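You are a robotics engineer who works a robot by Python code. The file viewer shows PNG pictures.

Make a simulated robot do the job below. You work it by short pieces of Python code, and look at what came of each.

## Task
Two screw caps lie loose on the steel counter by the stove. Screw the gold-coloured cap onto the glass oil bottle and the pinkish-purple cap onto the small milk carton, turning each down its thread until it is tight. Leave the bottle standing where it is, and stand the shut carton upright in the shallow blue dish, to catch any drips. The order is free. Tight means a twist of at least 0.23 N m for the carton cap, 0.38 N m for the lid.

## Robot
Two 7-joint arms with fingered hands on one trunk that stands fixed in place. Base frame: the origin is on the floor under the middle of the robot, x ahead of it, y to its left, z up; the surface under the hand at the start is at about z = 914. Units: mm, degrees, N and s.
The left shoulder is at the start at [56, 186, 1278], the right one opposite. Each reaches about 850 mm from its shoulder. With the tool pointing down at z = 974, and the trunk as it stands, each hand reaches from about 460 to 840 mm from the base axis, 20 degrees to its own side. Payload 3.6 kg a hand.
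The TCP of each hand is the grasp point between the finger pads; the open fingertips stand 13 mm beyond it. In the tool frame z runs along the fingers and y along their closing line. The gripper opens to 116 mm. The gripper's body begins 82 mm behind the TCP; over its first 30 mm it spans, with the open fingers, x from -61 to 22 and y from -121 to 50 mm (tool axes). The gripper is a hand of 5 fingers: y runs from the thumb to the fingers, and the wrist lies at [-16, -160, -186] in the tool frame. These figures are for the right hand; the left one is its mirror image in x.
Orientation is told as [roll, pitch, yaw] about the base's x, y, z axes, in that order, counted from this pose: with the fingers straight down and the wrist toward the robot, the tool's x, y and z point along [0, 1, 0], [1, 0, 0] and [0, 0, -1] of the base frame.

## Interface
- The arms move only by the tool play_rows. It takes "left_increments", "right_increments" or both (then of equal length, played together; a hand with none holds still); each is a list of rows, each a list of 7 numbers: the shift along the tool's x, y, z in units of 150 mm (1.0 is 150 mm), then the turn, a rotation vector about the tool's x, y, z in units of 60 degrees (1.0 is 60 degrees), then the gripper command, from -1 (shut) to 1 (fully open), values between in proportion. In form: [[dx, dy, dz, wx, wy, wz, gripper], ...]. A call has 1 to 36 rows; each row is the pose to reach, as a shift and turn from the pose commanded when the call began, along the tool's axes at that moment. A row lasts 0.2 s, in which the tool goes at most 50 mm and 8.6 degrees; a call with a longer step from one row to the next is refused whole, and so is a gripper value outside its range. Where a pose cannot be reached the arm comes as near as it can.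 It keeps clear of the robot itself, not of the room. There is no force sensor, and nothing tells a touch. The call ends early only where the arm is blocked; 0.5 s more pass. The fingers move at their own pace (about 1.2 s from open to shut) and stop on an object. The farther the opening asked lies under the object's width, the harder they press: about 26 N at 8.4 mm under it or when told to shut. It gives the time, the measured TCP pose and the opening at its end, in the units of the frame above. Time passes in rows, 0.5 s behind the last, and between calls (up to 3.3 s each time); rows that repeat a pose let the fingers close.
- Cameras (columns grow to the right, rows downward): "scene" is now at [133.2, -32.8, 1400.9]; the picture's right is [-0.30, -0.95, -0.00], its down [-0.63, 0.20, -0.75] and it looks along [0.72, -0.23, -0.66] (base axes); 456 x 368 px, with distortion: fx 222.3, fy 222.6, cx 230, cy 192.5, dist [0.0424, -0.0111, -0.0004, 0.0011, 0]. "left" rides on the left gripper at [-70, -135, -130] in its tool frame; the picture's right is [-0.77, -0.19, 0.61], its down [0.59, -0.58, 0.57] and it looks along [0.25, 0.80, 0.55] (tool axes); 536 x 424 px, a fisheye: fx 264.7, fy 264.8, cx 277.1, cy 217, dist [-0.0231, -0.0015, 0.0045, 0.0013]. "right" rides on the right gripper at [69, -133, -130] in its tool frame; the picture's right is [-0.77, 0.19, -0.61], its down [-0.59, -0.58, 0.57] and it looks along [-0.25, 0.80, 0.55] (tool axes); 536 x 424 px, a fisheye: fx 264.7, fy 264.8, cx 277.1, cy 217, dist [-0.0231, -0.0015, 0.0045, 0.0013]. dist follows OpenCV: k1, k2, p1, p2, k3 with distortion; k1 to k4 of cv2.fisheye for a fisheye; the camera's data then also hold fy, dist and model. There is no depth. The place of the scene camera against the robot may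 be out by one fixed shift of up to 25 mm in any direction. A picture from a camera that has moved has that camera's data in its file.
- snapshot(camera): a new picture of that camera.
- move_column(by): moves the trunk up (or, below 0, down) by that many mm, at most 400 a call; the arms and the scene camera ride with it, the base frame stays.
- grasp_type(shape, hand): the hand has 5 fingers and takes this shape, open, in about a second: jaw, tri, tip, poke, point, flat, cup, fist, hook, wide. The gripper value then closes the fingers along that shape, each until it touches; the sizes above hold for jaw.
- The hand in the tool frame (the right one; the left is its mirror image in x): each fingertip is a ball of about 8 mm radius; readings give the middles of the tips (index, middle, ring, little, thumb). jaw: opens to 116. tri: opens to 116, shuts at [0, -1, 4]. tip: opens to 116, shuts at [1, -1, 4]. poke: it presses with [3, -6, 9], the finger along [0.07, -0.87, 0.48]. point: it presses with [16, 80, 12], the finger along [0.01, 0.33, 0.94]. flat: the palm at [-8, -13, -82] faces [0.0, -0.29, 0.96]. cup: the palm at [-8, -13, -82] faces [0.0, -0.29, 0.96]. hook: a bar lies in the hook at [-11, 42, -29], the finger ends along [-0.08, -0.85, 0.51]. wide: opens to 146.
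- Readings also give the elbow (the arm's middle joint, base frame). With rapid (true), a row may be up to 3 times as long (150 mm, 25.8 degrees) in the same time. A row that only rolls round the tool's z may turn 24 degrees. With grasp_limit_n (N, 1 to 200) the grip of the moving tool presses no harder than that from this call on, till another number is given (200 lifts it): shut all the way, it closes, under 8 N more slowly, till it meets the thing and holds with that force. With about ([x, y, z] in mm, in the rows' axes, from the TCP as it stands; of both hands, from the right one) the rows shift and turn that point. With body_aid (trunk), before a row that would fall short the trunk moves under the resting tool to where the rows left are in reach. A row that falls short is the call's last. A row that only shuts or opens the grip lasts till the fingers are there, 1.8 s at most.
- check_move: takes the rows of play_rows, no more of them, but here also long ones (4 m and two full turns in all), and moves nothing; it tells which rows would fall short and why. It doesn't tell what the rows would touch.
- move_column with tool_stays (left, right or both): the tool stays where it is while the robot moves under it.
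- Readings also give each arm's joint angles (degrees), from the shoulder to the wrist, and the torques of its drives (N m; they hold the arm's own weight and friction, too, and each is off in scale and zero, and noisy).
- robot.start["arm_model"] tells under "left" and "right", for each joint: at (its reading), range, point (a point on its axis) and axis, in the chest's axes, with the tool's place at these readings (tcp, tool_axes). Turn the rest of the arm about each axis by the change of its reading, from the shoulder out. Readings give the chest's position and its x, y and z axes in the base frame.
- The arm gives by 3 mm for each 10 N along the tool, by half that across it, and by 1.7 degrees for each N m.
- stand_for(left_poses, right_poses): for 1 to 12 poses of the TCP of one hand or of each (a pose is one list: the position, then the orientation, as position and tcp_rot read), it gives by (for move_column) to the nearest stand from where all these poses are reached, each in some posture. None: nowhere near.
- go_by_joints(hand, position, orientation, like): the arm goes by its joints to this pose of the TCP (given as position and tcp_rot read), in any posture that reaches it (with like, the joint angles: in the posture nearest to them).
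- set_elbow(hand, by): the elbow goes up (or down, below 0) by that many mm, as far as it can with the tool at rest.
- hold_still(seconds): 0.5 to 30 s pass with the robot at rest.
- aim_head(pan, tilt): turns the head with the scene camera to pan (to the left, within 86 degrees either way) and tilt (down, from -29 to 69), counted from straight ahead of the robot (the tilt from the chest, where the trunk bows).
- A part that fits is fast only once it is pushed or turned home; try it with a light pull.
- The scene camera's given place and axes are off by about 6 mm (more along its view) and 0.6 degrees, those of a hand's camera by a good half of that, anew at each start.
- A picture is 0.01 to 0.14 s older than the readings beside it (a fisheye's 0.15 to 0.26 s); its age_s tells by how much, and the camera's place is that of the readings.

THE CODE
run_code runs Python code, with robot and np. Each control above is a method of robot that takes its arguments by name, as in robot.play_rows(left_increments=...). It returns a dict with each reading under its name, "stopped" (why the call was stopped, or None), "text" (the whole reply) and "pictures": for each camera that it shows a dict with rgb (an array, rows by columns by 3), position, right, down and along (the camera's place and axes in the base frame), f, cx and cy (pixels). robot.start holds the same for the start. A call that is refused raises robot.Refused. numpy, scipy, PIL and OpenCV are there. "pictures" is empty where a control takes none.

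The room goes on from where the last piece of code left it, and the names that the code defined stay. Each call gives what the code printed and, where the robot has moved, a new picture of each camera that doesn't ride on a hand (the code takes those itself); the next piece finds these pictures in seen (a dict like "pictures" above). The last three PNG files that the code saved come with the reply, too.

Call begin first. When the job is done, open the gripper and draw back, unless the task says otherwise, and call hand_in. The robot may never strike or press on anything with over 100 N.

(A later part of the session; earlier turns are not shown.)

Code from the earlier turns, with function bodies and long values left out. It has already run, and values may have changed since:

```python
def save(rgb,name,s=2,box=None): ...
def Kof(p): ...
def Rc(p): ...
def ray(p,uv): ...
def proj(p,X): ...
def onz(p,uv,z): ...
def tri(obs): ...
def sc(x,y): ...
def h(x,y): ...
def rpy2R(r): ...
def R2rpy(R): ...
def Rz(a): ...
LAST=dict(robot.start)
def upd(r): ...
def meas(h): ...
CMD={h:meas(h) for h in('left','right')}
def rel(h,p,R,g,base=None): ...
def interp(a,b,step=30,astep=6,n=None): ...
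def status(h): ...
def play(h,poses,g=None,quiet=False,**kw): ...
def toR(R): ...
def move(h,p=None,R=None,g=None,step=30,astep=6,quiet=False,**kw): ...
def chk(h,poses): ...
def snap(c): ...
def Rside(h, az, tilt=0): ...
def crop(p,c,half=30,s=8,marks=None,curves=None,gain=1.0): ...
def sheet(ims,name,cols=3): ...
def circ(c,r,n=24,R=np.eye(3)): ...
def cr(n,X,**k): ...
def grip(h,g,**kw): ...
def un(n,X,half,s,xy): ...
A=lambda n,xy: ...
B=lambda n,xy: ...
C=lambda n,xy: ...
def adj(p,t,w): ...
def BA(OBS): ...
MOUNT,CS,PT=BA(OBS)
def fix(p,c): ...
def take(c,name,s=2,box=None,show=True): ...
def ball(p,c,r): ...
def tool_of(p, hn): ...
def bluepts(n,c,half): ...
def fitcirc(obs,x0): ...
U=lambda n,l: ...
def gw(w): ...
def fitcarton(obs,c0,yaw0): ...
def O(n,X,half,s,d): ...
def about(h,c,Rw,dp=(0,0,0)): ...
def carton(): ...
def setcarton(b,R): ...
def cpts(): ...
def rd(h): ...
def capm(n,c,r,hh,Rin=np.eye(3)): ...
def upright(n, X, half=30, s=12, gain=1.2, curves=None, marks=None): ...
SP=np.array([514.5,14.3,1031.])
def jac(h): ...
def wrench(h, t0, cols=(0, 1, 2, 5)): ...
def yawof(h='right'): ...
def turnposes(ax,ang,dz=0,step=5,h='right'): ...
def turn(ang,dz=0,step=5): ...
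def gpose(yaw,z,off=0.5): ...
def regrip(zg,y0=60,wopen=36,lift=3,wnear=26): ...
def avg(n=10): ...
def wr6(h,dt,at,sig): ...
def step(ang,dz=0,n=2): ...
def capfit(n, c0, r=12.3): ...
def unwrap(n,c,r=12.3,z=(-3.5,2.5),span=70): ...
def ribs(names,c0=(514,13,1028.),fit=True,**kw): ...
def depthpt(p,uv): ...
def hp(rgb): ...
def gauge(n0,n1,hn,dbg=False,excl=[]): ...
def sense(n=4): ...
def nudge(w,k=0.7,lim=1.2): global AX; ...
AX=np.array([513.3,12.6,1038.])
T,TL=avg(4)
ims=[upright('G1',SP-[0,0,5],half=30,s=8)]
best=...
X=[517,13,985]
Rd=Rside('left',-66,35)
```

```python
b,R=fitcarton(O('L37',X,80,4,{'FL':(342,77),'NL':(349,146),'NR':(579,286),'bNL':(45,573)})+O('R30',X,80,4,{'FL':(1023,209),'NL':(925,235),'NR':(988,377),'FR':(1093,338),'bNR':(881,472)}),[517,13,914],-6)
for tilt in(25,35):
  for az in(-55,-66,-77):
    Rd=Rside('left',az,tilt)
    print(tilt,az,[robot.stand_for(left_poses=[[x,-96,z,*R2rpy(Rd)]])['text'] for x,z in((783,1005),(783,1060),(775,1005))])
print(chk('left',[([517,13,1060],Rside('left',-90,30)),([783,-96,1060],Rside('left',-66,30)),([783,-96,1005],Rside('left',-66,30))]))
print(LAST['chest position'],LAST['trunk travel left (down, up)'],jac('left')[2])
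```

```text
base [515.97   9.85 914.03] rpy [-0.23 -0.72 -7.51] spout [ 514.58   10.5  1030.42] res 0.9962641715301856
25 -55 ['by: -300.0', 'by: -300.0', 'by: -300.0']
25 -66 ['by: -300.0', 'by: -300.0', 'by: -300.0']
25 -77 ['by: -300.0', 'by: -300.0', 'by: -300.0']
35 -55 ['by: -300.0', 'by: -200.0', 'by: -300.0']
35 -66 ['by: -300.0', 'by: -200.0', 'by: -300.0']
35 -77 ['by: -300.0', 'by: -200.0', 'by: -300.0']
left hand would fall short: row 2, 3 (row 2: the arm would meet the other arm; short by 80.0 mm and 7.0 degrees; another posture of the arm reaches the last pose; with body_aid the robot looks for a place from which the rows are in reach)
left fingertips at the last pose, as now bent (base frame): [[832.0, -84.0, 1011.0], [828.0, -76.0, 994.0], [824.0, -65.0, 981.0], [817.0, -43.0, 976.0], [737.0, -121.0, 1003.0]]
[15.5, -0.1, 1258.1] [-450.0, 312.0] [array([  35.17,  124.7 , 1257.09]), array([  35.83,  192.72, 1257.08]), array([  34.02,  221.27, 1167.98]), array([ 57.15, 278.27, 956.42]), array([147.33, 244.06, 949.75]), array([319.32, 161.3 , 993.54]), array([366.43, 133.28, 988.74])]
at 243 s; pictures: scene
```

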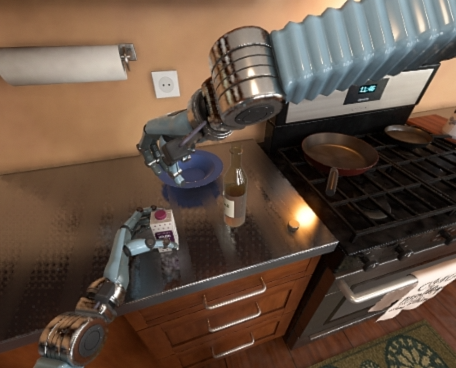

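```python
move('right',[450,-40,1215],[0,0,20]);move('right',[450,-340,1215],[0,0,15])
r=upd(robot.set_elbow(hand='right',by=-150));status('right')
for tilt,az in((35,-66),(25,-66),(35,-75)):
    print(chk('left',[([517,13,1060],Rside('left',-90,tilt)),([783,-96,1060],Rside('left',az,tilt)),([783,-96,1005],Rside('left',az,tilt))]))
```

```text
right p [ 450.6  -39.3 1214.8] rpy [ 0.   0.  20.1] err [ 0.6  0.7 -0.2] [0.  0.  0.1] w 39.8 elb [ 232.8 -385.6 1442.3] q [120.  74. -90. 134.  73. -60.  78.]
right p [ 449.3 -340.4 1216. ] rpy [-0.1 -0.3 15.2] err [-0.7 -0.4  1. ] [-0.02 -0.32  0.2 ] w 39.8 elb [  26.1 -486.2 1358.4] q [114. 119. -97. 122. 101. -49.  12.]
right p [ 450.3 -339.3 1217.3] rpy [ 0.  -0.2 15.1] err [0.3 0.7 2.3] [ 0.05 -0.19  0.1 ] w 39.8 elb [  45.3 -497.2 1301.1] q [ 167.  126. -142.  120.   91.  -62.   13.]
every row is in reach
left fingertips at the last pose, as now bent (base frame): [[833.0, -85.0, 1010.0], [828.0, -75.0, 994.0], [823.0, -63.0, 983.0], [816.0, -40.0, 979.0], [737.0, -121.0, 1002.0]]
every row is in reach
left fingertips at the last pose, as now bent (base frame): [[832.0, -84.0, 1011.0], [829.0, -76.0, 994.0], [825.0, -66.0, 980.0], [818.0, -45.0, 973.0], [737.0, -122.0, 1003.0]]
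every row is in reach
left fingertips at the last pose, as now bent (base frame): [[834.0, -92.0, 1010.0], [831.0, -82.0, 994.0], [828.0, -69.0, 983.0], [825.0, -46.0, 979.0], [734.0, -114.0, 1002.0]]
at 249 s; pictures: scene
```

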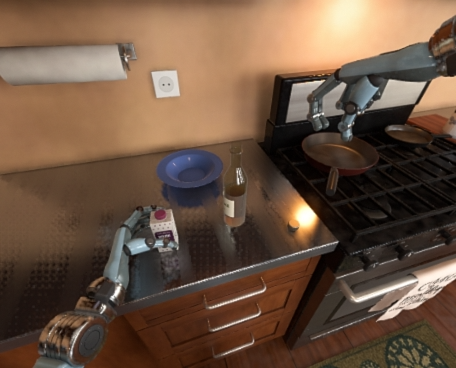

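```python
move('right',[420,-400,1280],[0,0,10])
r=upd(robot.go_by_joints(hand='right',position=[420,-400,1280],orientation=[0,0,10],like=[20,90,30,119,88,-83,20]));print(r['stopped']);CMD['right']=(np.array([420,-400,1280.]),rpy2R([0,0,10]));status('right')
CAR=np.array([515.3,10.2,914.]);AZ=-93
Rg=Rside('left',AZ,35);zh=np.array([np.cos(np.radians(AZ)),np.sin(np.radians(AZ)),0])
pg=CAR+[0,0,86]+1*zh
print(chk('left',[(pg,Rg)]))
move('left',CMD['left'][0]+[0,0,10],g=gw(95),quiet=True)
move('left',pg,Rg,step=4,astep=3)
upd(robot.hold_still(seconds=0.5));take('left','L38')
```

```text
right p [ 419.2 -398.8 1281.4] rpy [0.2 0.  9.8] err [-0.8  1.2  1.4] [ 0.2   0.03 -0.2 ] w 39.2 elb [  23.2 -494.2 1311.7] q [ 154.  126. -118.  112.   98.  -74.    8.]
None
right p [ 419.8 -399.5 1279.6] rpy [ 0.1 -0.1  9.9] err [-0.2  0.5 -0.4] [ 0.12 -0.08 -0.1 ] w 39.2 elb [  74.4 -505.2 1254.7] q [  9.  86.  41. 109.  92. -88.  11.]
every row is in reach
left fingertips at the last pose, as now bent (base frame): [[565.0, -3.0, 1005.0], [566.0, 8.0, 989.0], [568.0, 21.0, 978.0], [571.0, 44.0, 974.0], [464.0, 8.0, 997.0]]
left p [515.2   7.6 999.4] rpy [-54.8   0.2  -3.2] err [-0.05 -1.6  -0.6 ] [ 0.21  0.19 -0.2 ] w 93.7 elb [138.2 332.3 996. ] q [ 16.  29. -20. 117.  38. -47.  60.]
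at 258 s; pictures: scene, L38.png
```

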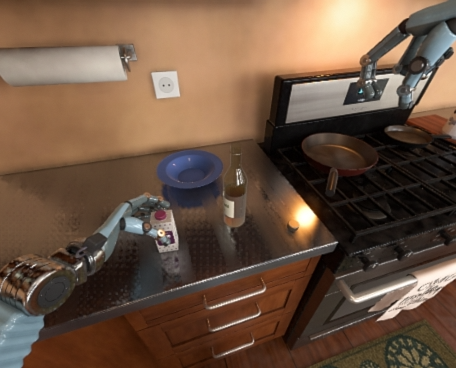

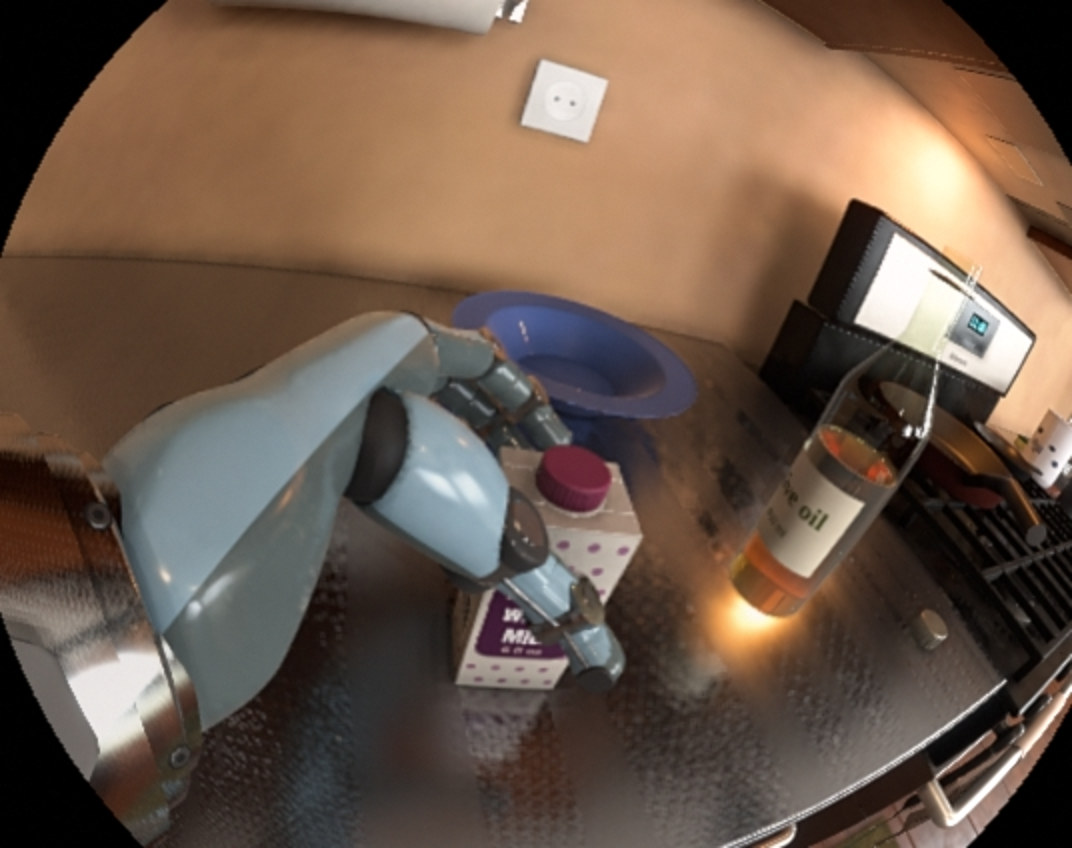

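```python
grip('left',gw(50));grip('left',gw(44));grip('left',-1,grasp_limit_n=16);upd(robot.hold_still(seconds=0.5));rd('left')
move('left',CMD['left'][0]+[0,0,15],step=4,quiet=True)
move('right',[440,-330,1120],[0,0,40],quiet=True)
upd(robot.hold_still(seconds=0.5));rd('left')
take('left','L39',show=False);take('right','R31',show=False);take('scene','S2',show=False)
pl,RL=CMD['left'];CIN=(RL.T@(CAR+[0,0,15]-pl),RL.T@Rz(-7.3))
X=[515,10,990]
sheet([cr('L39',X,half=80,s=4,marks=cpts()),cr('R31',X,half=40,s=8,marks=cpts()),cr('S2',X,half=32,s=10,marks=cpts())],'a.png',2)
```

```text
left w 50.4 [[-9.2, 33.4, 4.5], [10.0, 33.5, 4.2], [27.0, 33.3, -0.1], [44.5, 36.0, -17.0], [0.2, -34.2, 5.2]] None
left w 39.6 [[-9.8, 27.8, 4.3], [9.7, 29.3, 5.4], [26.6, 31.8, 0.5], [43.1, 22.2, -16.4], [0.3, -26.8, 4.6]] None
left w 37.2 [[-9.8, 27.8, 4.3], [8.8, 29.0, 5.1], [28.8, 30.9, 0.1], [43.1, 22.2, -16.4], [-0.3, -26.2, 4.1]] None
cmd [ 515.25    9.2  1000.  ] err [ 0.15 -1.5  -0.3 ] [ 0.09 -0.21 -0.2 ] tq [10.25  1.31  2.85  6.37  0.19  1.56  0.04] w 38.8 tips [ -9.8  27.8   4.3  10.6  29.3   5.1   0.4 -25.6   4.1]
cmd [ 515.25    9.2  1015.  ] err [-0.05 -1.6   0.  ] [ 0.11  0.09 -0.1 ] tq [11.59  1.07  3.65  7.18  0.    2.42  0.07] w 38.7 tips [ -9.8  27.8   4.3  10.7  27.5   5.2   0.4 -25.6   4.1]
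at 265 s; pictures: scene, a.png
```

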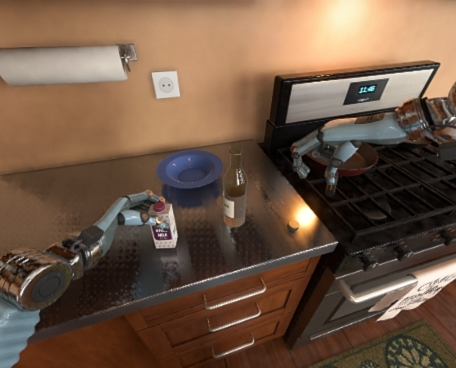

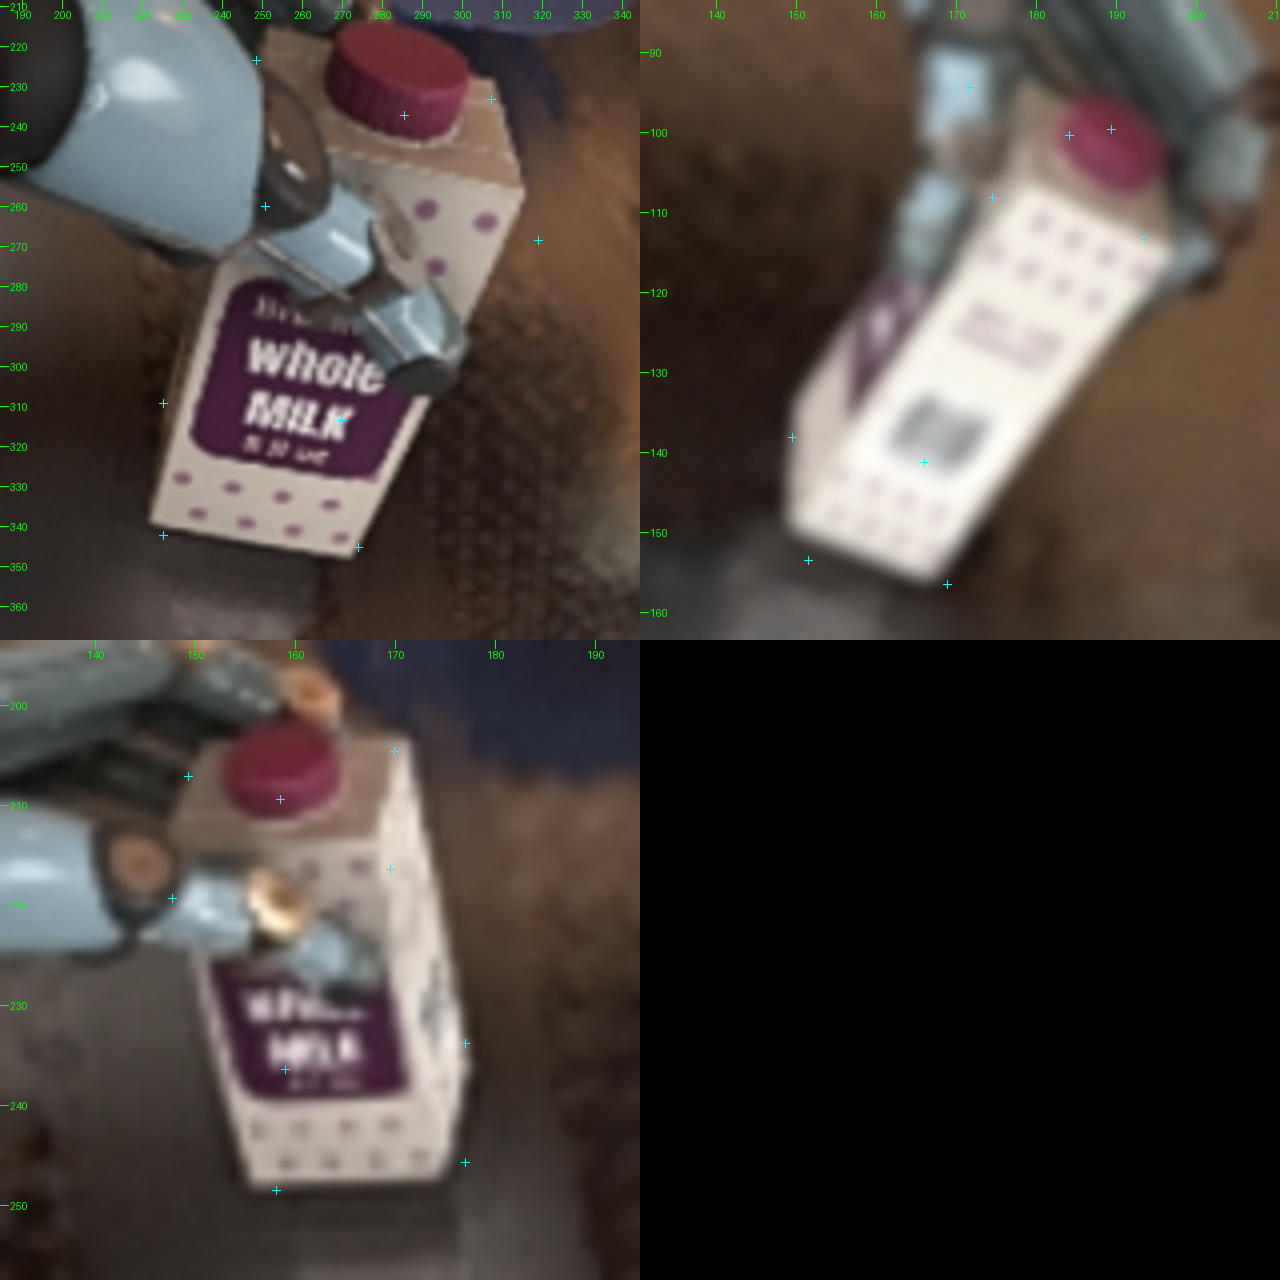

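```python
b,R=fitcarton(O('L39',X,80,4,{'FR':(493,82),'NR':(525,192),'bNL':(150,521),'bNR':(353,558)})+O('R31',X,40,8,{'NL':(1020,82),'NR':(1021,184),'FR':(1177,249),'bNR':(784,528),'bFR':(933,585)})+O('S2',X,32,10,{'FR':(409,738),'NR':(378,838),'bNL':(249,1187),'bNR':(447,1180)}),[515,10,929],-7)
pl,RL=CMD['left'];CIN=(RL.T@(b-pl),RL.T@R)
DI=np.array([785,-98,923.])
tg=setcarton(DI,Rz(16));print(tg[0],R2rpy(tg[1]))
way=[setcarton([525,10,990],Rz(-8)),setcarton([DI[0],DI[1],985],Rz(16)),tg]
print(chk('left',way))
```

```text
base [512.37  11.95 931.85] rpy [ -0.22   6.55 -14.57] spout [ 525.33    9.04 1047.49] res 1.0270126817086407
[ 779.83 -101.83 1006.  ] [-56.11  -6.46  27.62]
every row is in reach
left fingertips at the last pose, as now bent (base frame): [[809.0, -99.0, 1014.0], [805.0, -88.0, 998.0], [802.0, -75.0, 987.0], [785.0, -58.0, 982.0], [760.0, -118.0, 1000.0]]
at 265 s; pictures: scene
```

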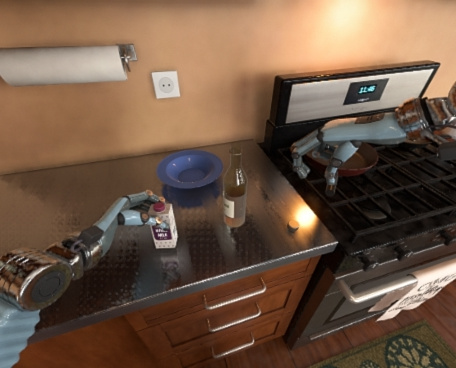

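```python
move('left',*way[0],step=10,astep=2,quiet=True)
move('left',*way[1],step=12,astep=2)
upd(robot.hold_still(seconds=0.5));rd('left')
take('left','L40');take('right','R32',show=False);take('scene','S3',show=False)
dish=[circ([786,-98,960],115,48),circ([785,-98,923],47,32)]
X=[785,-98,1000]
sheet([cr('L40',X,half=106,s=3,marks=cpts(),curves=dish),cr('R32',X,half=64,s=5,marks=cpts(),curves=dish),cr('S3',X,half=53,s=6,marks=cpts(),curves=dish)],'a.png',2)
```

```text
left p [ 779.3 -104.3 1068.8] rpy [-56.2  -6.3  27.5] err [-0.53 -2.47  0.8 ] [-0.16  0.1  -0.13] w 31.6 elb [ 322.2  138.1 1110.5] q [ 62.   3. -30.  54. -15. -41. 111.]
cmd [ 779.83 -101.83 1068.  ] err [-0.33 -2.47  1.  ] [-0.16  0.1  -0.23] tq [20.82  0.23  2.25  7.64 -1.22  1.48  0.06] w 31.6 tips [ -7.7  27.    4.8  10.7  27.5   5.2  -0.3 -25.7   4.6]
at 273 s; pictures: scene, L40.png, a.png
```

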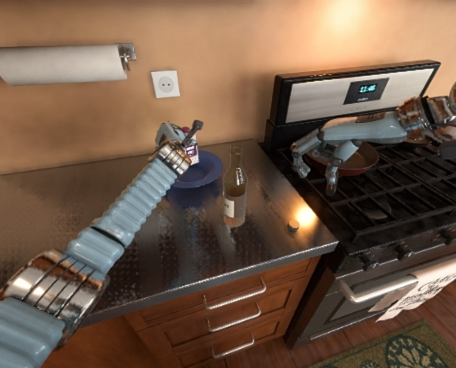

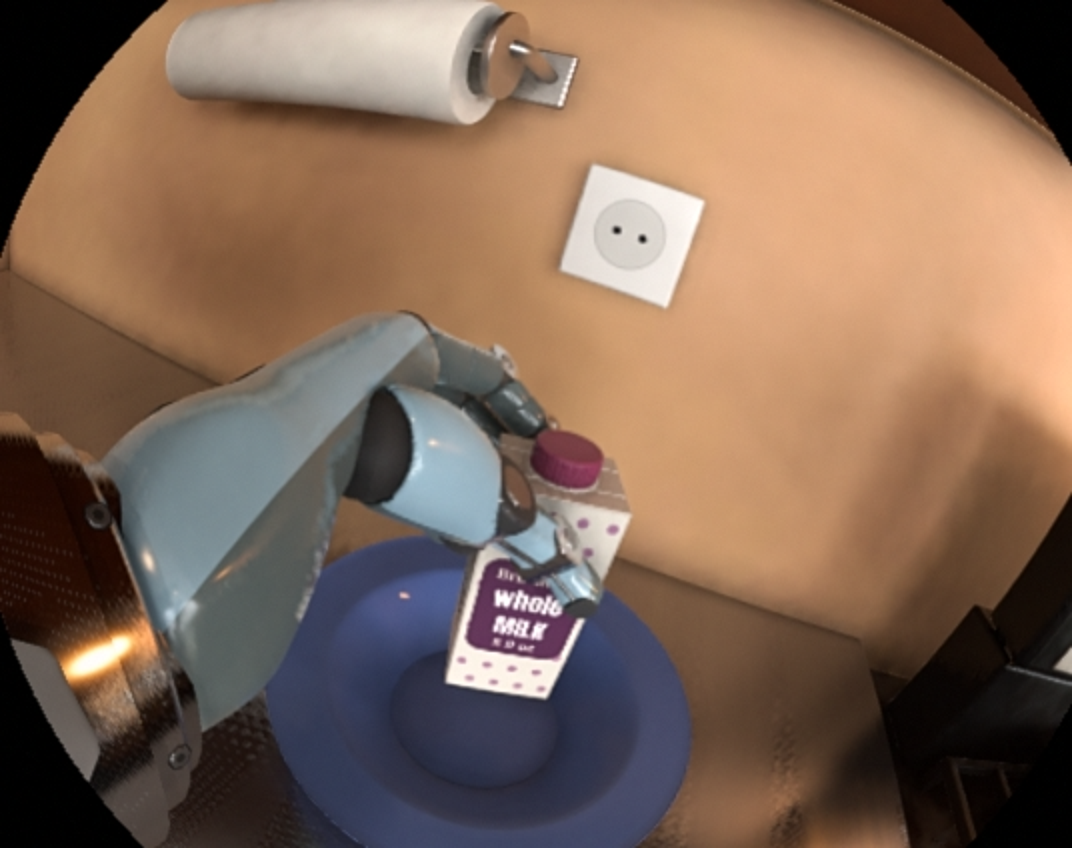

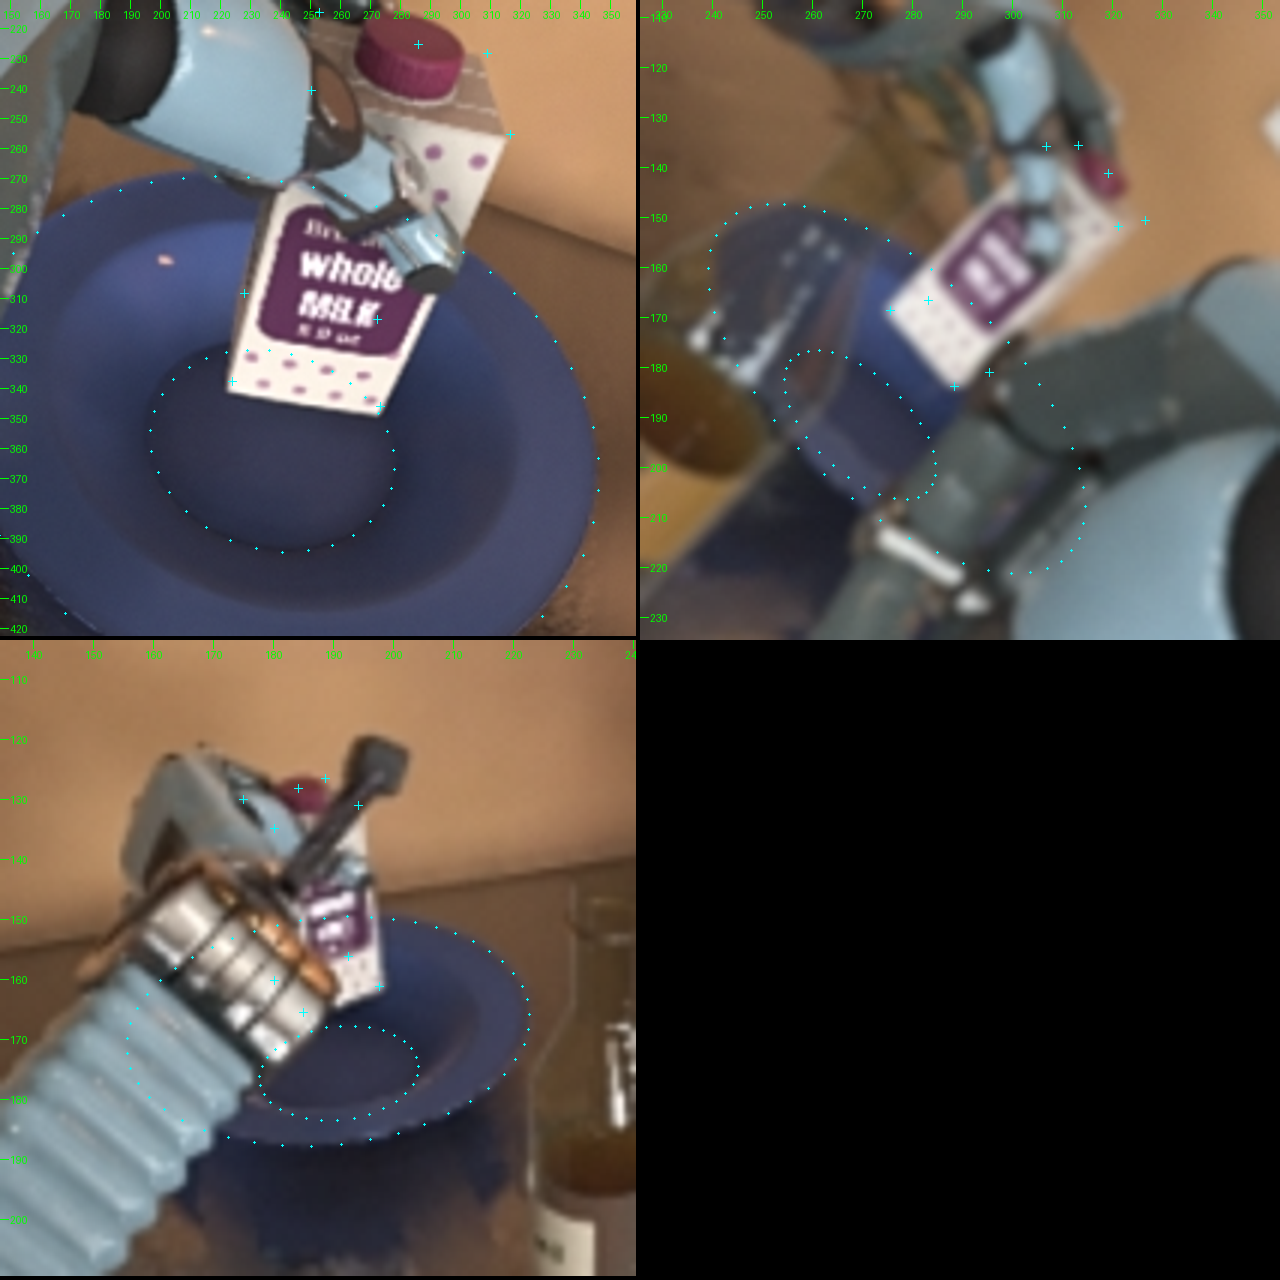

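```python
DI=np.array([785,-96.5,923.])
move('left',*setcarton([DI[0],DI[1],936],Rz(16)),step=6,quiet=True)
move('left',*setcarton([DI[0],DI[1],933],Rz(16)),quiet=True)
TL0=avg(3)[1].mean(0)
for z in np.arange(931,912,-1.5):
    move('left',*setcarton([DI[0],DI[1],z],Rz(16)),quiet=True);LAST['left_joint torques']=avg(2)[1].mean(0);w=wrench('left',TL0,cols=(0,1,2));print(z,meas('left')[0],w,LAST['left_joint torques']-TL0)
    if w[2]<-3: break
take('left','L41',show=False);take('right','R33',show=False)
X=[785,-98,975]
sheet([cr('L41',X,half=106,s=3,marks=cpts(),curves=dish),cr('R33',X,half=64,s=5,marks=cpts(),curves=dish)],'a.png',2)
```

```text
931.0 [ 780.  -101.8 1013.4] [-0.94  0.3   0.26] [-0.03 -0.1  -0.01  0.06 -0.01 -0.01 -0.01]
929.5 [ 781.  -101.9 1012.7] [-0.75  0.2   0.13] [-0.05 -0.11 -0.06  0.02  0.01 -0.01  0.01]
928.0 [ 780.  -101.1 1010.5] [-1.43  0.45  0.29] [-0.04 -0.18 -0.1   0.01  0.01 -0.04  0.01]
926.5 [ 780.3 -102.6 1009.9] [-0.8   0.35  0.18] [-0.06  0.07 -0.09  0.04  0.01 -0.03  0.01]
925.0 [ 779.6 -102.1 1008.9] [-1.87  0.64  0.36] [-0.1  -0.13 -0.15  0.03  0.01 -0.05 -0.01]
923.5 [ 779.3 -101.8 1007. ] [-1.35  0.57  0.23] [-0.11  0.08 -0.14  0.03  0.02 -0.06 -0.01]
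922.0 [ 779.9 -101.  1005.2] [-1.74  0.76  0.35] [-0.05  0.03 -0.11  0.01  0.02 -0.09 -0.01]
920.5 [ 780.  -101.2 1004.8] [-3.69  1.91 -0.55] [-1.24  0.19 -0.2  -0.65  0.13 -0.4  -0.03]
919.0 [ 780.  -101.3 1004.3] [-6.58  3.87 -3.04] [-3.68  0.56 -0.37 -2.19  0.41 -1.08 -0.09]
at 291 s; pictures: scene, a.png
```

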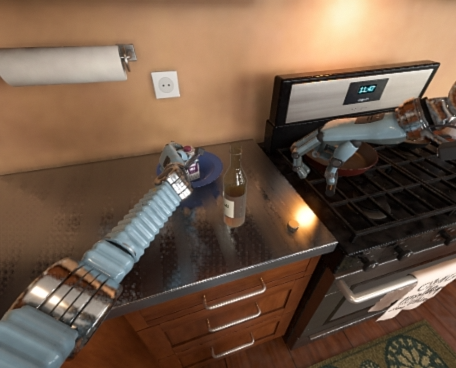

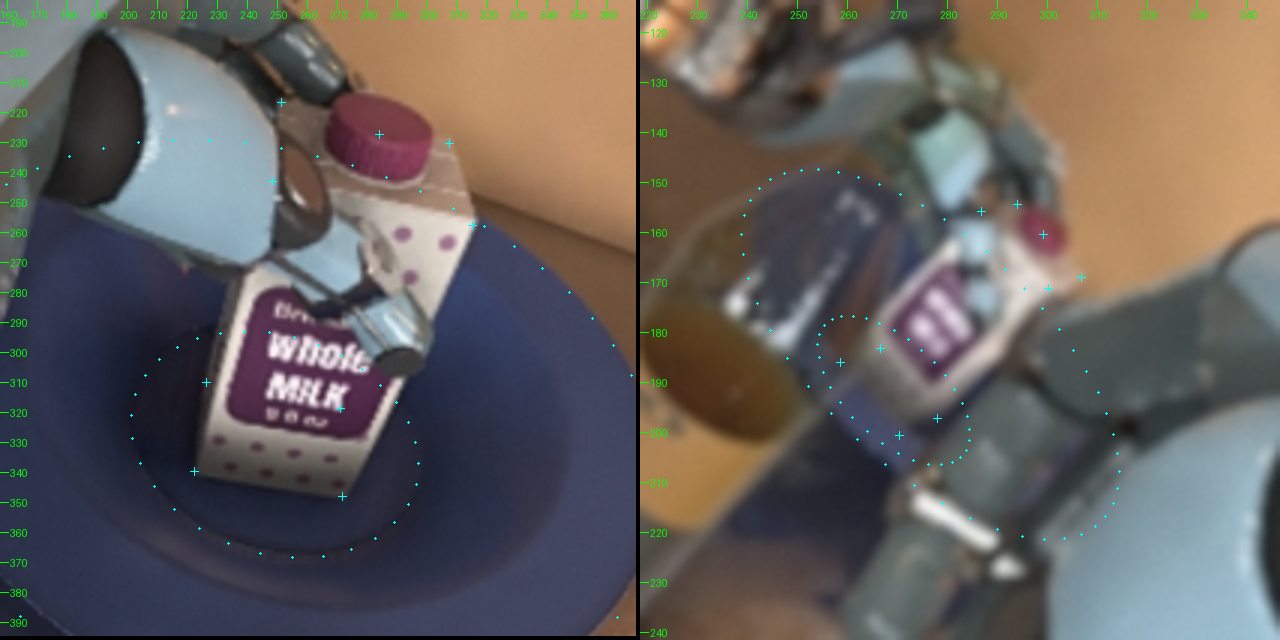

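```python
move('left',*setcarton([DI[0],DI[1],920],Rz(16)),quiet=True)
grip('left',gw(44));upd(robot.hold_still(seconds=0.5));grip('left',gw(56));grip('left',gw(88));upd(robot.hold_still(seconds=0.5))
take('left','L42',show=False)
pl,RL=CMD['left']
move('left',pl-100*RL[:,2]+[0,0,15],step=8)
upd(robot.hold_still(seconds=0.5));take('left','L43')
```

```text
left w 43.8 [[-8.8, 31.3, 5.6], [10.1, 31.2, 4.9], [27.1, 32.7, 0.6], [42.3, 25.1, -18.2], [-0.4, -30.2, 5.3]] None
left w 59.4 [[-8.4, 35.5, 5.4], [9.6, 35.7, 5.3], [27.2, 37.1, 0.3], [43.5, 38.5, -15.9], [0.2, -36.9, 5.6]] None
left w 92.2 [[-7.9, 52.0, 4.1], [10.1, 51.8, 5.6], [28.1, 52.7, 0.1], [43.6, 54.4, -15.7], [0.6, -53.4, 5.0]] None
left p [ 736.3  -31.  1073.6] rpy [-56.1  -6.4  27.4] err [ 0.51 -1.31  0.19] [-0.02  0.06 -0.22] w 92.2 elb [ 293.5  217.1 1068.4] q [ 50.  15. -31.  80.  -8. -51. 105.]
at 303 s; pictures: scene, L43.png
```

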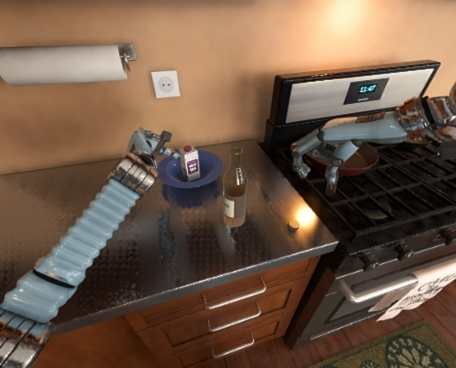

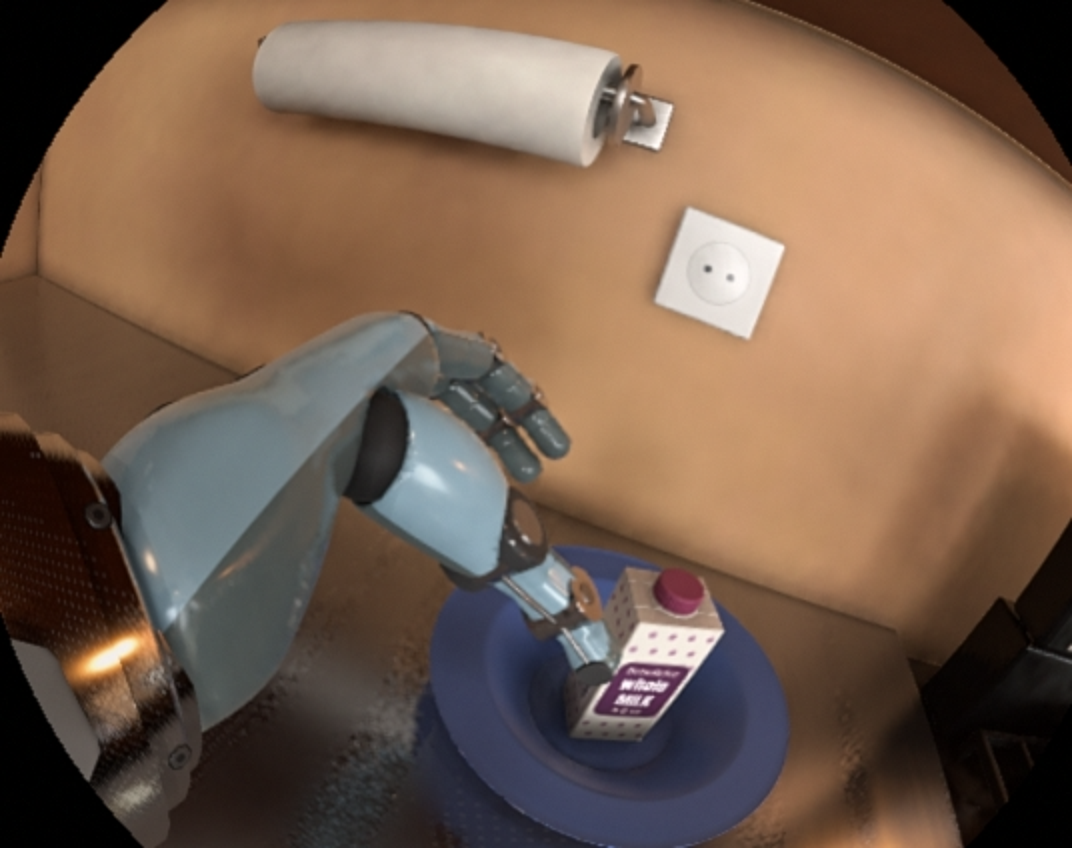

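```python
BO=np.array([544.1,-180.4,914.]);AZ=-78
Rb=Rside('left',AZ,6);zhb=np.array([np.cos(np.radians(AZ)),np.sin(np.radians(AZ)),0])
pb=BO+[0,1.5,122]+1*zhb
print(chk('left',[([600,30,1090],CMD['left'][1]),(pb-130*zhb,Rb),(pb,Rb)]))
move('left',[600,30,1090],quiet=True);move('left',pb-130*zhb,Rb,g=1,step=15,astep=4)
g=PT['gold']
print(chk('right',[([g[0],g[1],1000],[0,0,10]),([g[0],g[1],928],[0,0,10])]))
move('right',[g[0],g[1],1050],[0,0,10],g=gw(50),quiet=True);move('right',[g[0],g[1],965],step=10)
upd(robot.hold_still(seconds=0.5));take('left','L44');take('right','R34',show=False)
sheet([cr('R34',g,half=40,s=8,gain=1.3,curves=[circ(g,15.5),circ([*g[:2],914],15.5)]),upright('L44',[*BO[:2],1150],half=32,s=10)],'a.png')
```

```text
every row is in reach
left fingertips at the last pose, as now bent (base frame): [[596.0, -175.0, 1044.0], [596.0, -174.0, 1026.0], [595.0, -167.0, 1008.0], [594.0, -150.0, 995.0], [493.0, -197.0, 1034.0]]
left p [ 517.1  -53.9 1036.2] rpy [-84.1   0.   11.9] err [-0.18 -1.18  0.2 ] [-0.1  -0.02 -0.1 ] w 115.9 elb [111.2 281.8 966.9] q [ 12.  20. -33. 116.  -8. -28. 114.]
every row is in reach
right fingertips at the last pose, as now bent (base frame): [[497.0, -316.0, 924.0], [500.0, -335.0, 924.0], [449.0, -360.0, 979.0], [448.0, -371.0, 988.0], [443.0, -335.0, 924.0]]
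right p [ 470.5 -329.   963.7] rpy [-0.1  0.  10.1] err [-0.11  1.09 -1.3 ] [-0.1  -0.02  0.1 ] w 48.7 elb [  44.  -449.9 1076.7] q [ -2.  55.   7. 120.  50. -60.  12.]
at 311 s; pictures: scene, L44.png, a.png
```

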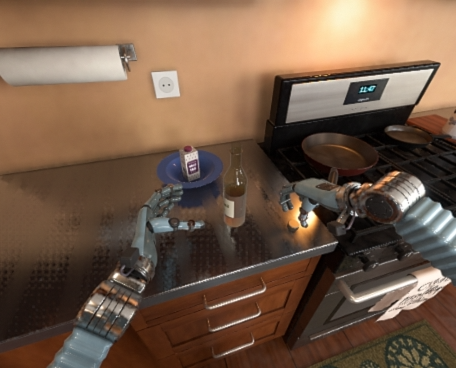

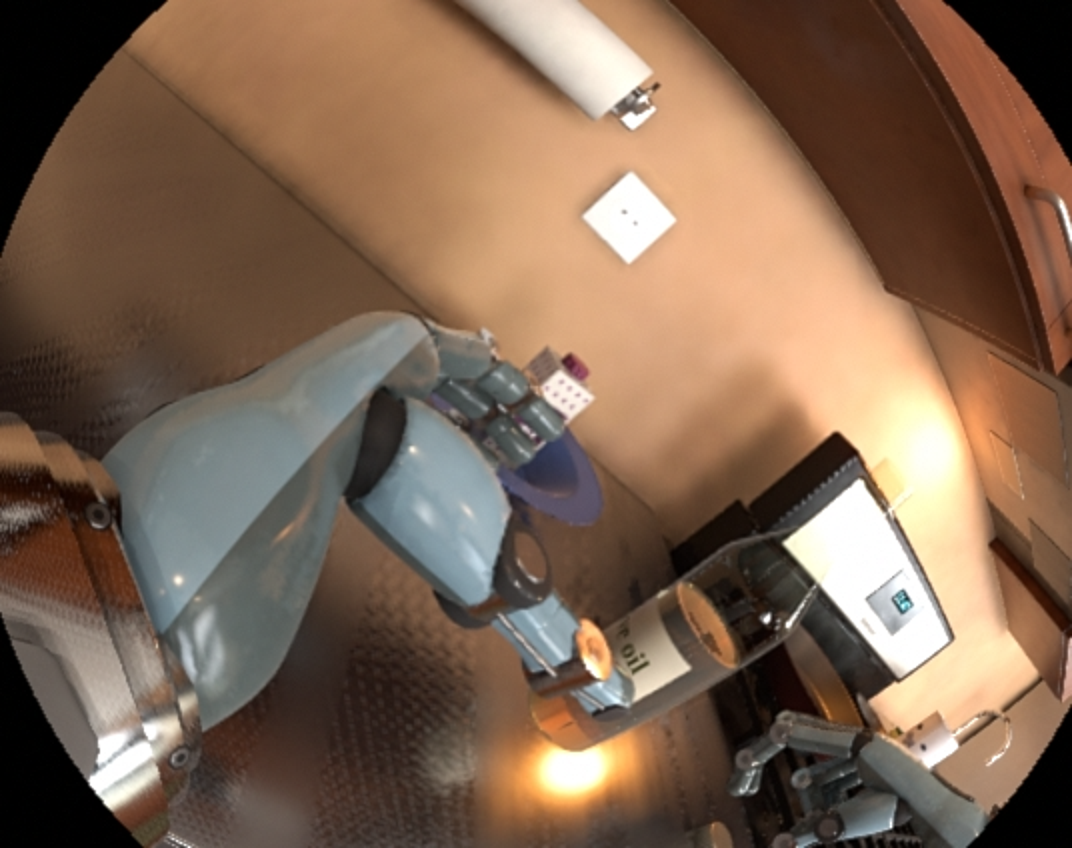

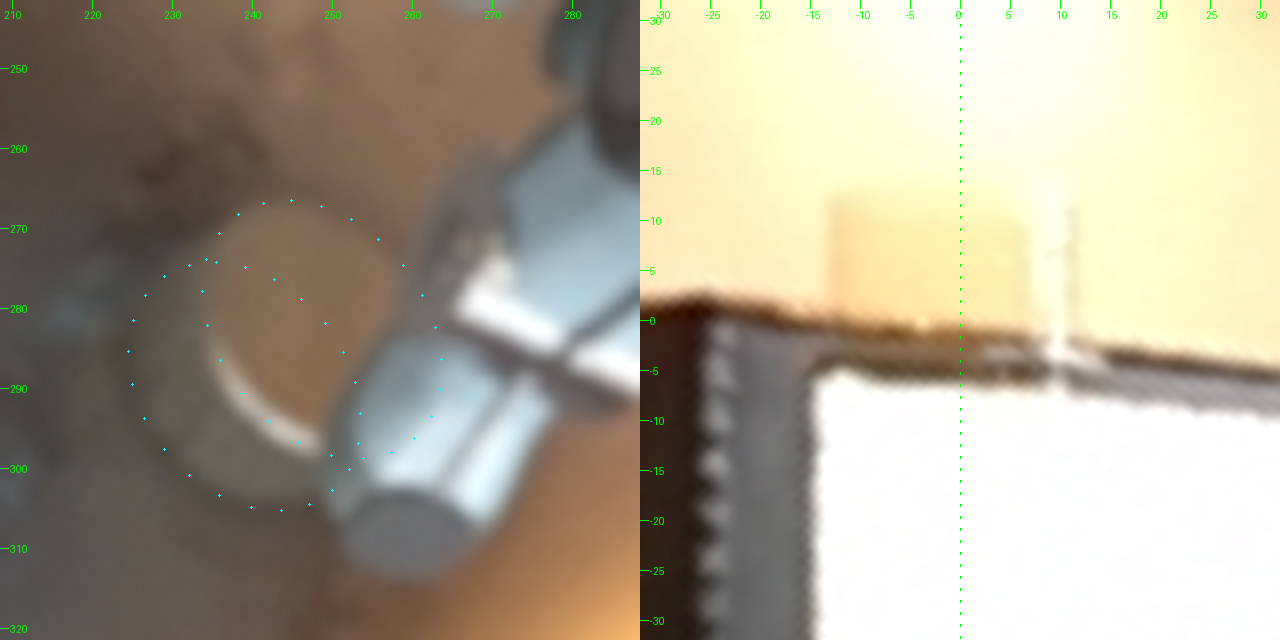

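```python
move('right',[g[0],g[1]-0.3,938],step=6,quiet=True);move('right',[g[0],g[1]-0.3,930.5],step=3,quiet=True);rd('right')
grip('right',gw(37));grip('right',-1,grasp_limit_n=14);upd(robot.hold_still(seconds=0.7));rd('right')
move('right',CMD['right'][0]+[0,0,30],step=6,quiet=True);rd('right')
move('right',[450,-310,1110],[0,0,30],step=20,quiet=True);upd(robot.hold_still(seconds=0.5));rd('right')
take('left','L45',show=False);take('right','R35',show=False);pr=meas('right')
sheet([upright(n,pr[0]-[0,0,4],half=32,s=10,curves=capm(pr,[0,0,0],15.3,15.5)) for n in('L45','R35')],'a.png')
```

```text
cmd [ 470.61 -330.39  930.5 ] err [ 0.49 -0.61  0.4 ] [-0.1  -0.02  0.1 ] tq [ 6.34  6.49  8.65  6.41 -0.2   1.3   0.19] w 48.7 tips [  8.7  33.    4.4 -10.   32.8   4.1  -0.1 -33.3   4.6]
right w 37.8 [[8.9, 26.5, 3.6], [-10.3, 26.8, 4.4], [-25.9, -27.3, -51.0], [-37.1, -29.1, -60.3], [0.1, -26.5, 3.9]] None
right w 24.6 [[9.7, 20.5, 3.9], [-9.7, 20.1, 4.4], [-25.7, -27.4, -57.2], [-36.9, -28.8, -66.3], [-0.2, -20.1, 3.3]] None
cmd [ 470.61 -330.39  930.5 ] err [ 0.59 -0.51  0.8 ] [-0.1  -0.02  0.1 ] tq [ 5.75  6.55  8.58  6.42 -0.19  1.28  0.14] w 24.0 tips [ 10.9  19.8   5.4  -9.3  20.4   4.3  -0.1 -20.3   4.7]
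cmd [ 470.61 -330.39  960.5 ] err [ 0.49  0.29 -0.6 ] [-0.1  -0.02  0.1 ] tq [ 6.5   6.94  8.63  5.41 -0.15  1.24  0.21] w 23.8 tips [ 10.9  19.8   5.4  -8.4  19.5   5.3   0.5 -18.8   4.6]
cmd [ 450. -310. 1110.] err [ 0.5 -0.1  0.2] [-0.09 -0.05 -0.1 ] tq [6.27 7.56 9.4  1.48 0.07 1.25 0.21] w 24.0 tips [ 10.   20.9   5.1  -8.4  19.5   5.3   0.6 -18.8   4.7]
at 319 s; pictures: scene, a.png
```

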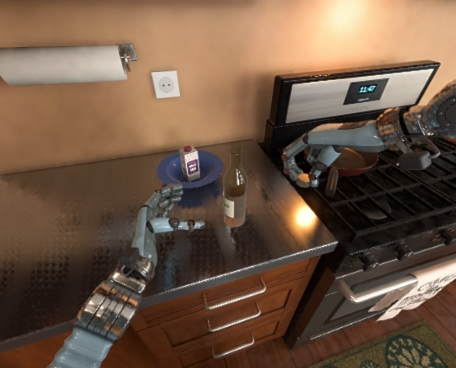

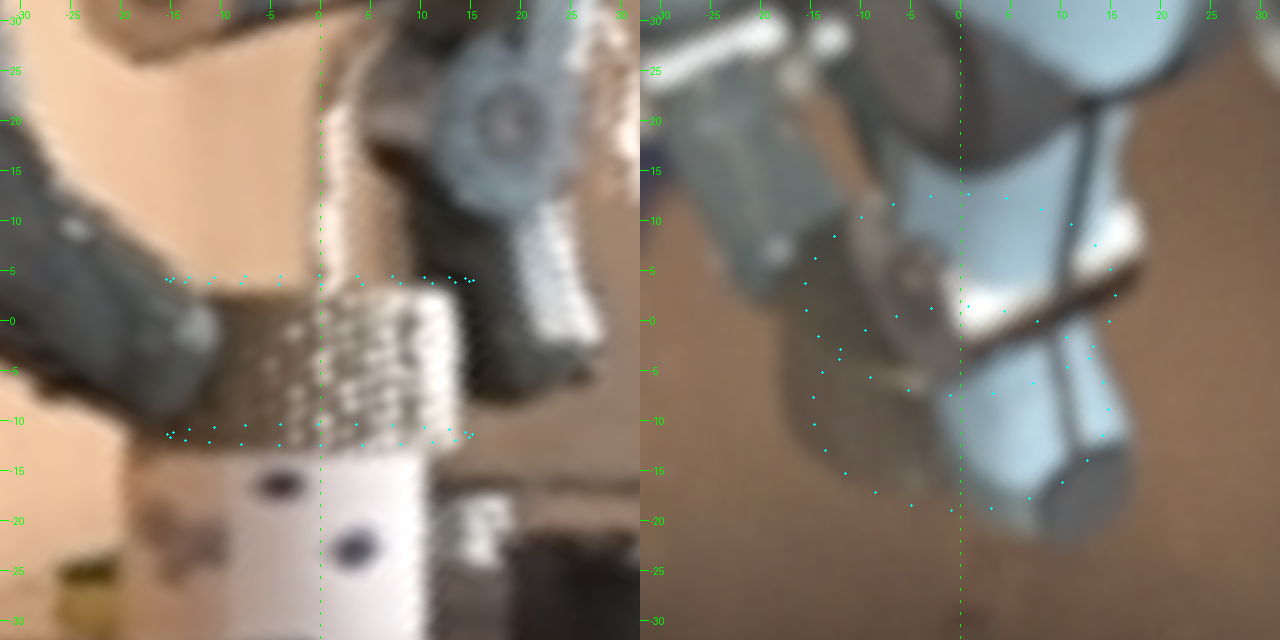

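```python
move('right',[440,-290,1230],[0,0,30],step=20,quiet=True)
move('left',pb,Rb,step=10);upd(robot.hold_still(seconds=0.5))
take('left','L46',show=False);take('right','R36',show=False)
grip('left',gw(80));grip('left',gw(72))
take('left','L47',show=False)
def botm(c=BO,R=np.eye(3)): return [circ(c+R@[0,0,z],r,R=R) for z,r in((0,32),(120,32),(232,15),(246.3,13))]
sheet([cr('L46',[*BO[:2],1040],half=160,s=2,curves=botm()),cr('R36',[*BO[:2],1040],half=106,s=3,curves=botm()),cr('L47',[*BO[:2],1040],half=160,s=2,curves=botm()),upright('L47',[*BO[:2],1150],half=32,s=10)],'a.png',2)
```

```text
left p [ 543.4 -180.7 1035.4] rpy [-84.   -0.1  11.9] err [-0.91 -0.82 -0.6 ] [ 0.02 -0.1  -0.1 ] w 115.9 elb [143.1 160.1 959.2] q [ 19.  -2. -36.  98. -21. -28. 113.]
left w 80.8 [[-7.9, 46.9, 3.5], [10.2, 48.6, 4.2], [28.6, 49.2, -0.4], [42.8, 50.8, -17.2], [0.5, -50.2, 4.9]] None
left w 72.5 [[-7.9, 44.5, 3.5], [9.5, 43.9, 4.0], [27.7, 44.9, -1.8], [43.6, 47.2, -16.7], [-0.1, -44.8, 4.7]] None
at 328 s; pictures: scene, a.png
```

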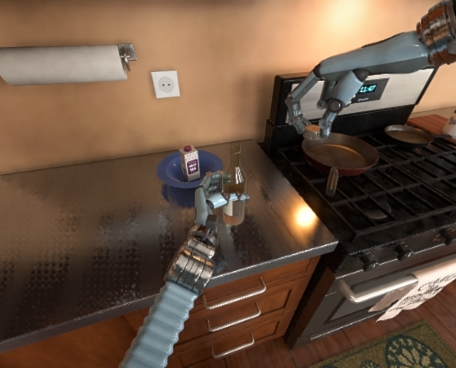

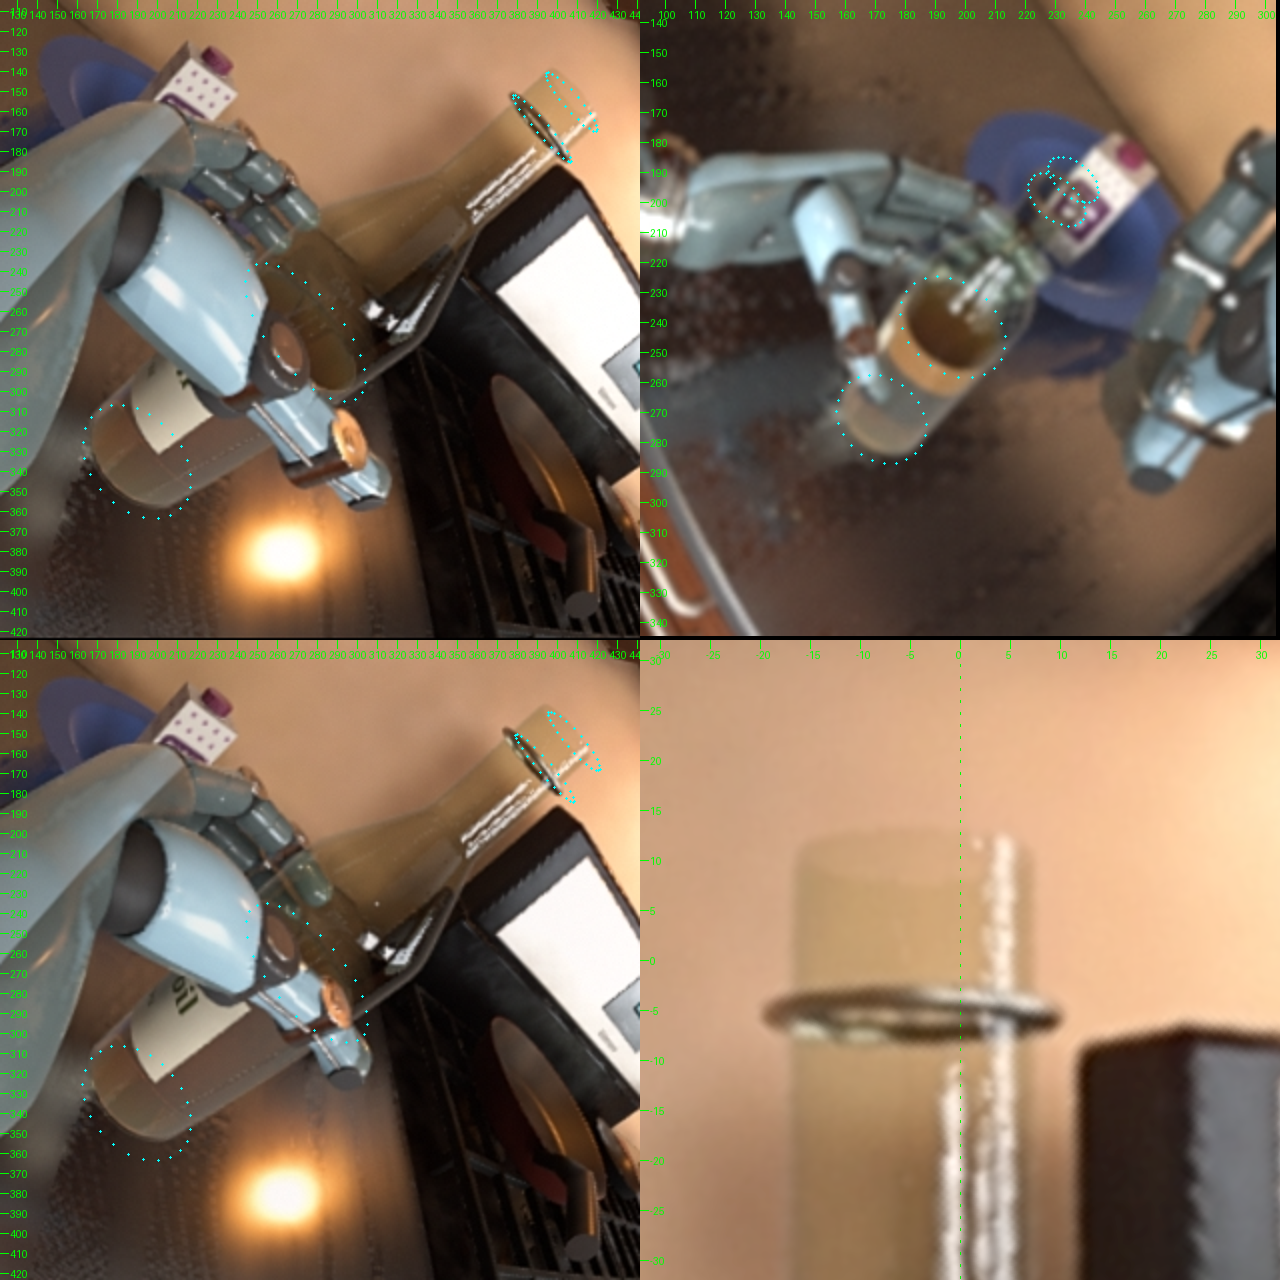

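```python
grip('left',gw(67));grip('left',-1,grasp_limit_n=22);upd(robot.hold_still(seconds=1));rd('left');print(LAST['left_fingertips'])
move('right',[500,-240,1215],[0,0,40],quiet=True);upd(robot.hold_still(seconds=0.5))
take('left','L48',show=False);take('right','R37',show=False);take('scene','S4',show=False)
sheet([upright('L48',[*BO[:2],1030],half=160,s=2,curves=botm()),upright('R37',[*BO[:2],1150],half=32,s=10,curves=botm()),upright('S4',[*BO[:2],1030],half=160,s=2,curves=botm()),upright('L48',[*BO[:2],1150],half=32,s=10)],'a.png',2)
```

```text
left w 66.7 [[-8.3, 40.2, 3.3], [10.3, 42.4, 3.6], [29.4, 43.2, 0.5], [44.5, 44.4, -17.3], [0.3, -41.9, 5.1]] None
left w 64.6 [[-8.2, 40.0, 4.8], [10.0, 41.1, 4.8], [28.0, 41.9, 0.3], [44.2, 37.8, -17.5], [1.0, -36.5, 5.5]] None
cmd [ 544.31 -179.88 1036.  ] err [ 1.49 -1.22  0.4 ] [-0.08 -0.12 -0.1 ] tq [10.73 -4.18  0.42  7.84 -0.48  1.65 -0.02] w 64.3 tips [ -8.2  40.    4.8   9.9  40.7   4.5   1.  -36.5   5.5]
[[-8.2, 40.0, 4.8], [9.9, 40.7, 4.5], [28.0, 41.9, 0.3], [44.2, 36.7, -17.4], [1.0, -36.5, 5.5]]
at 332 s; pictures: scene, a.png
```

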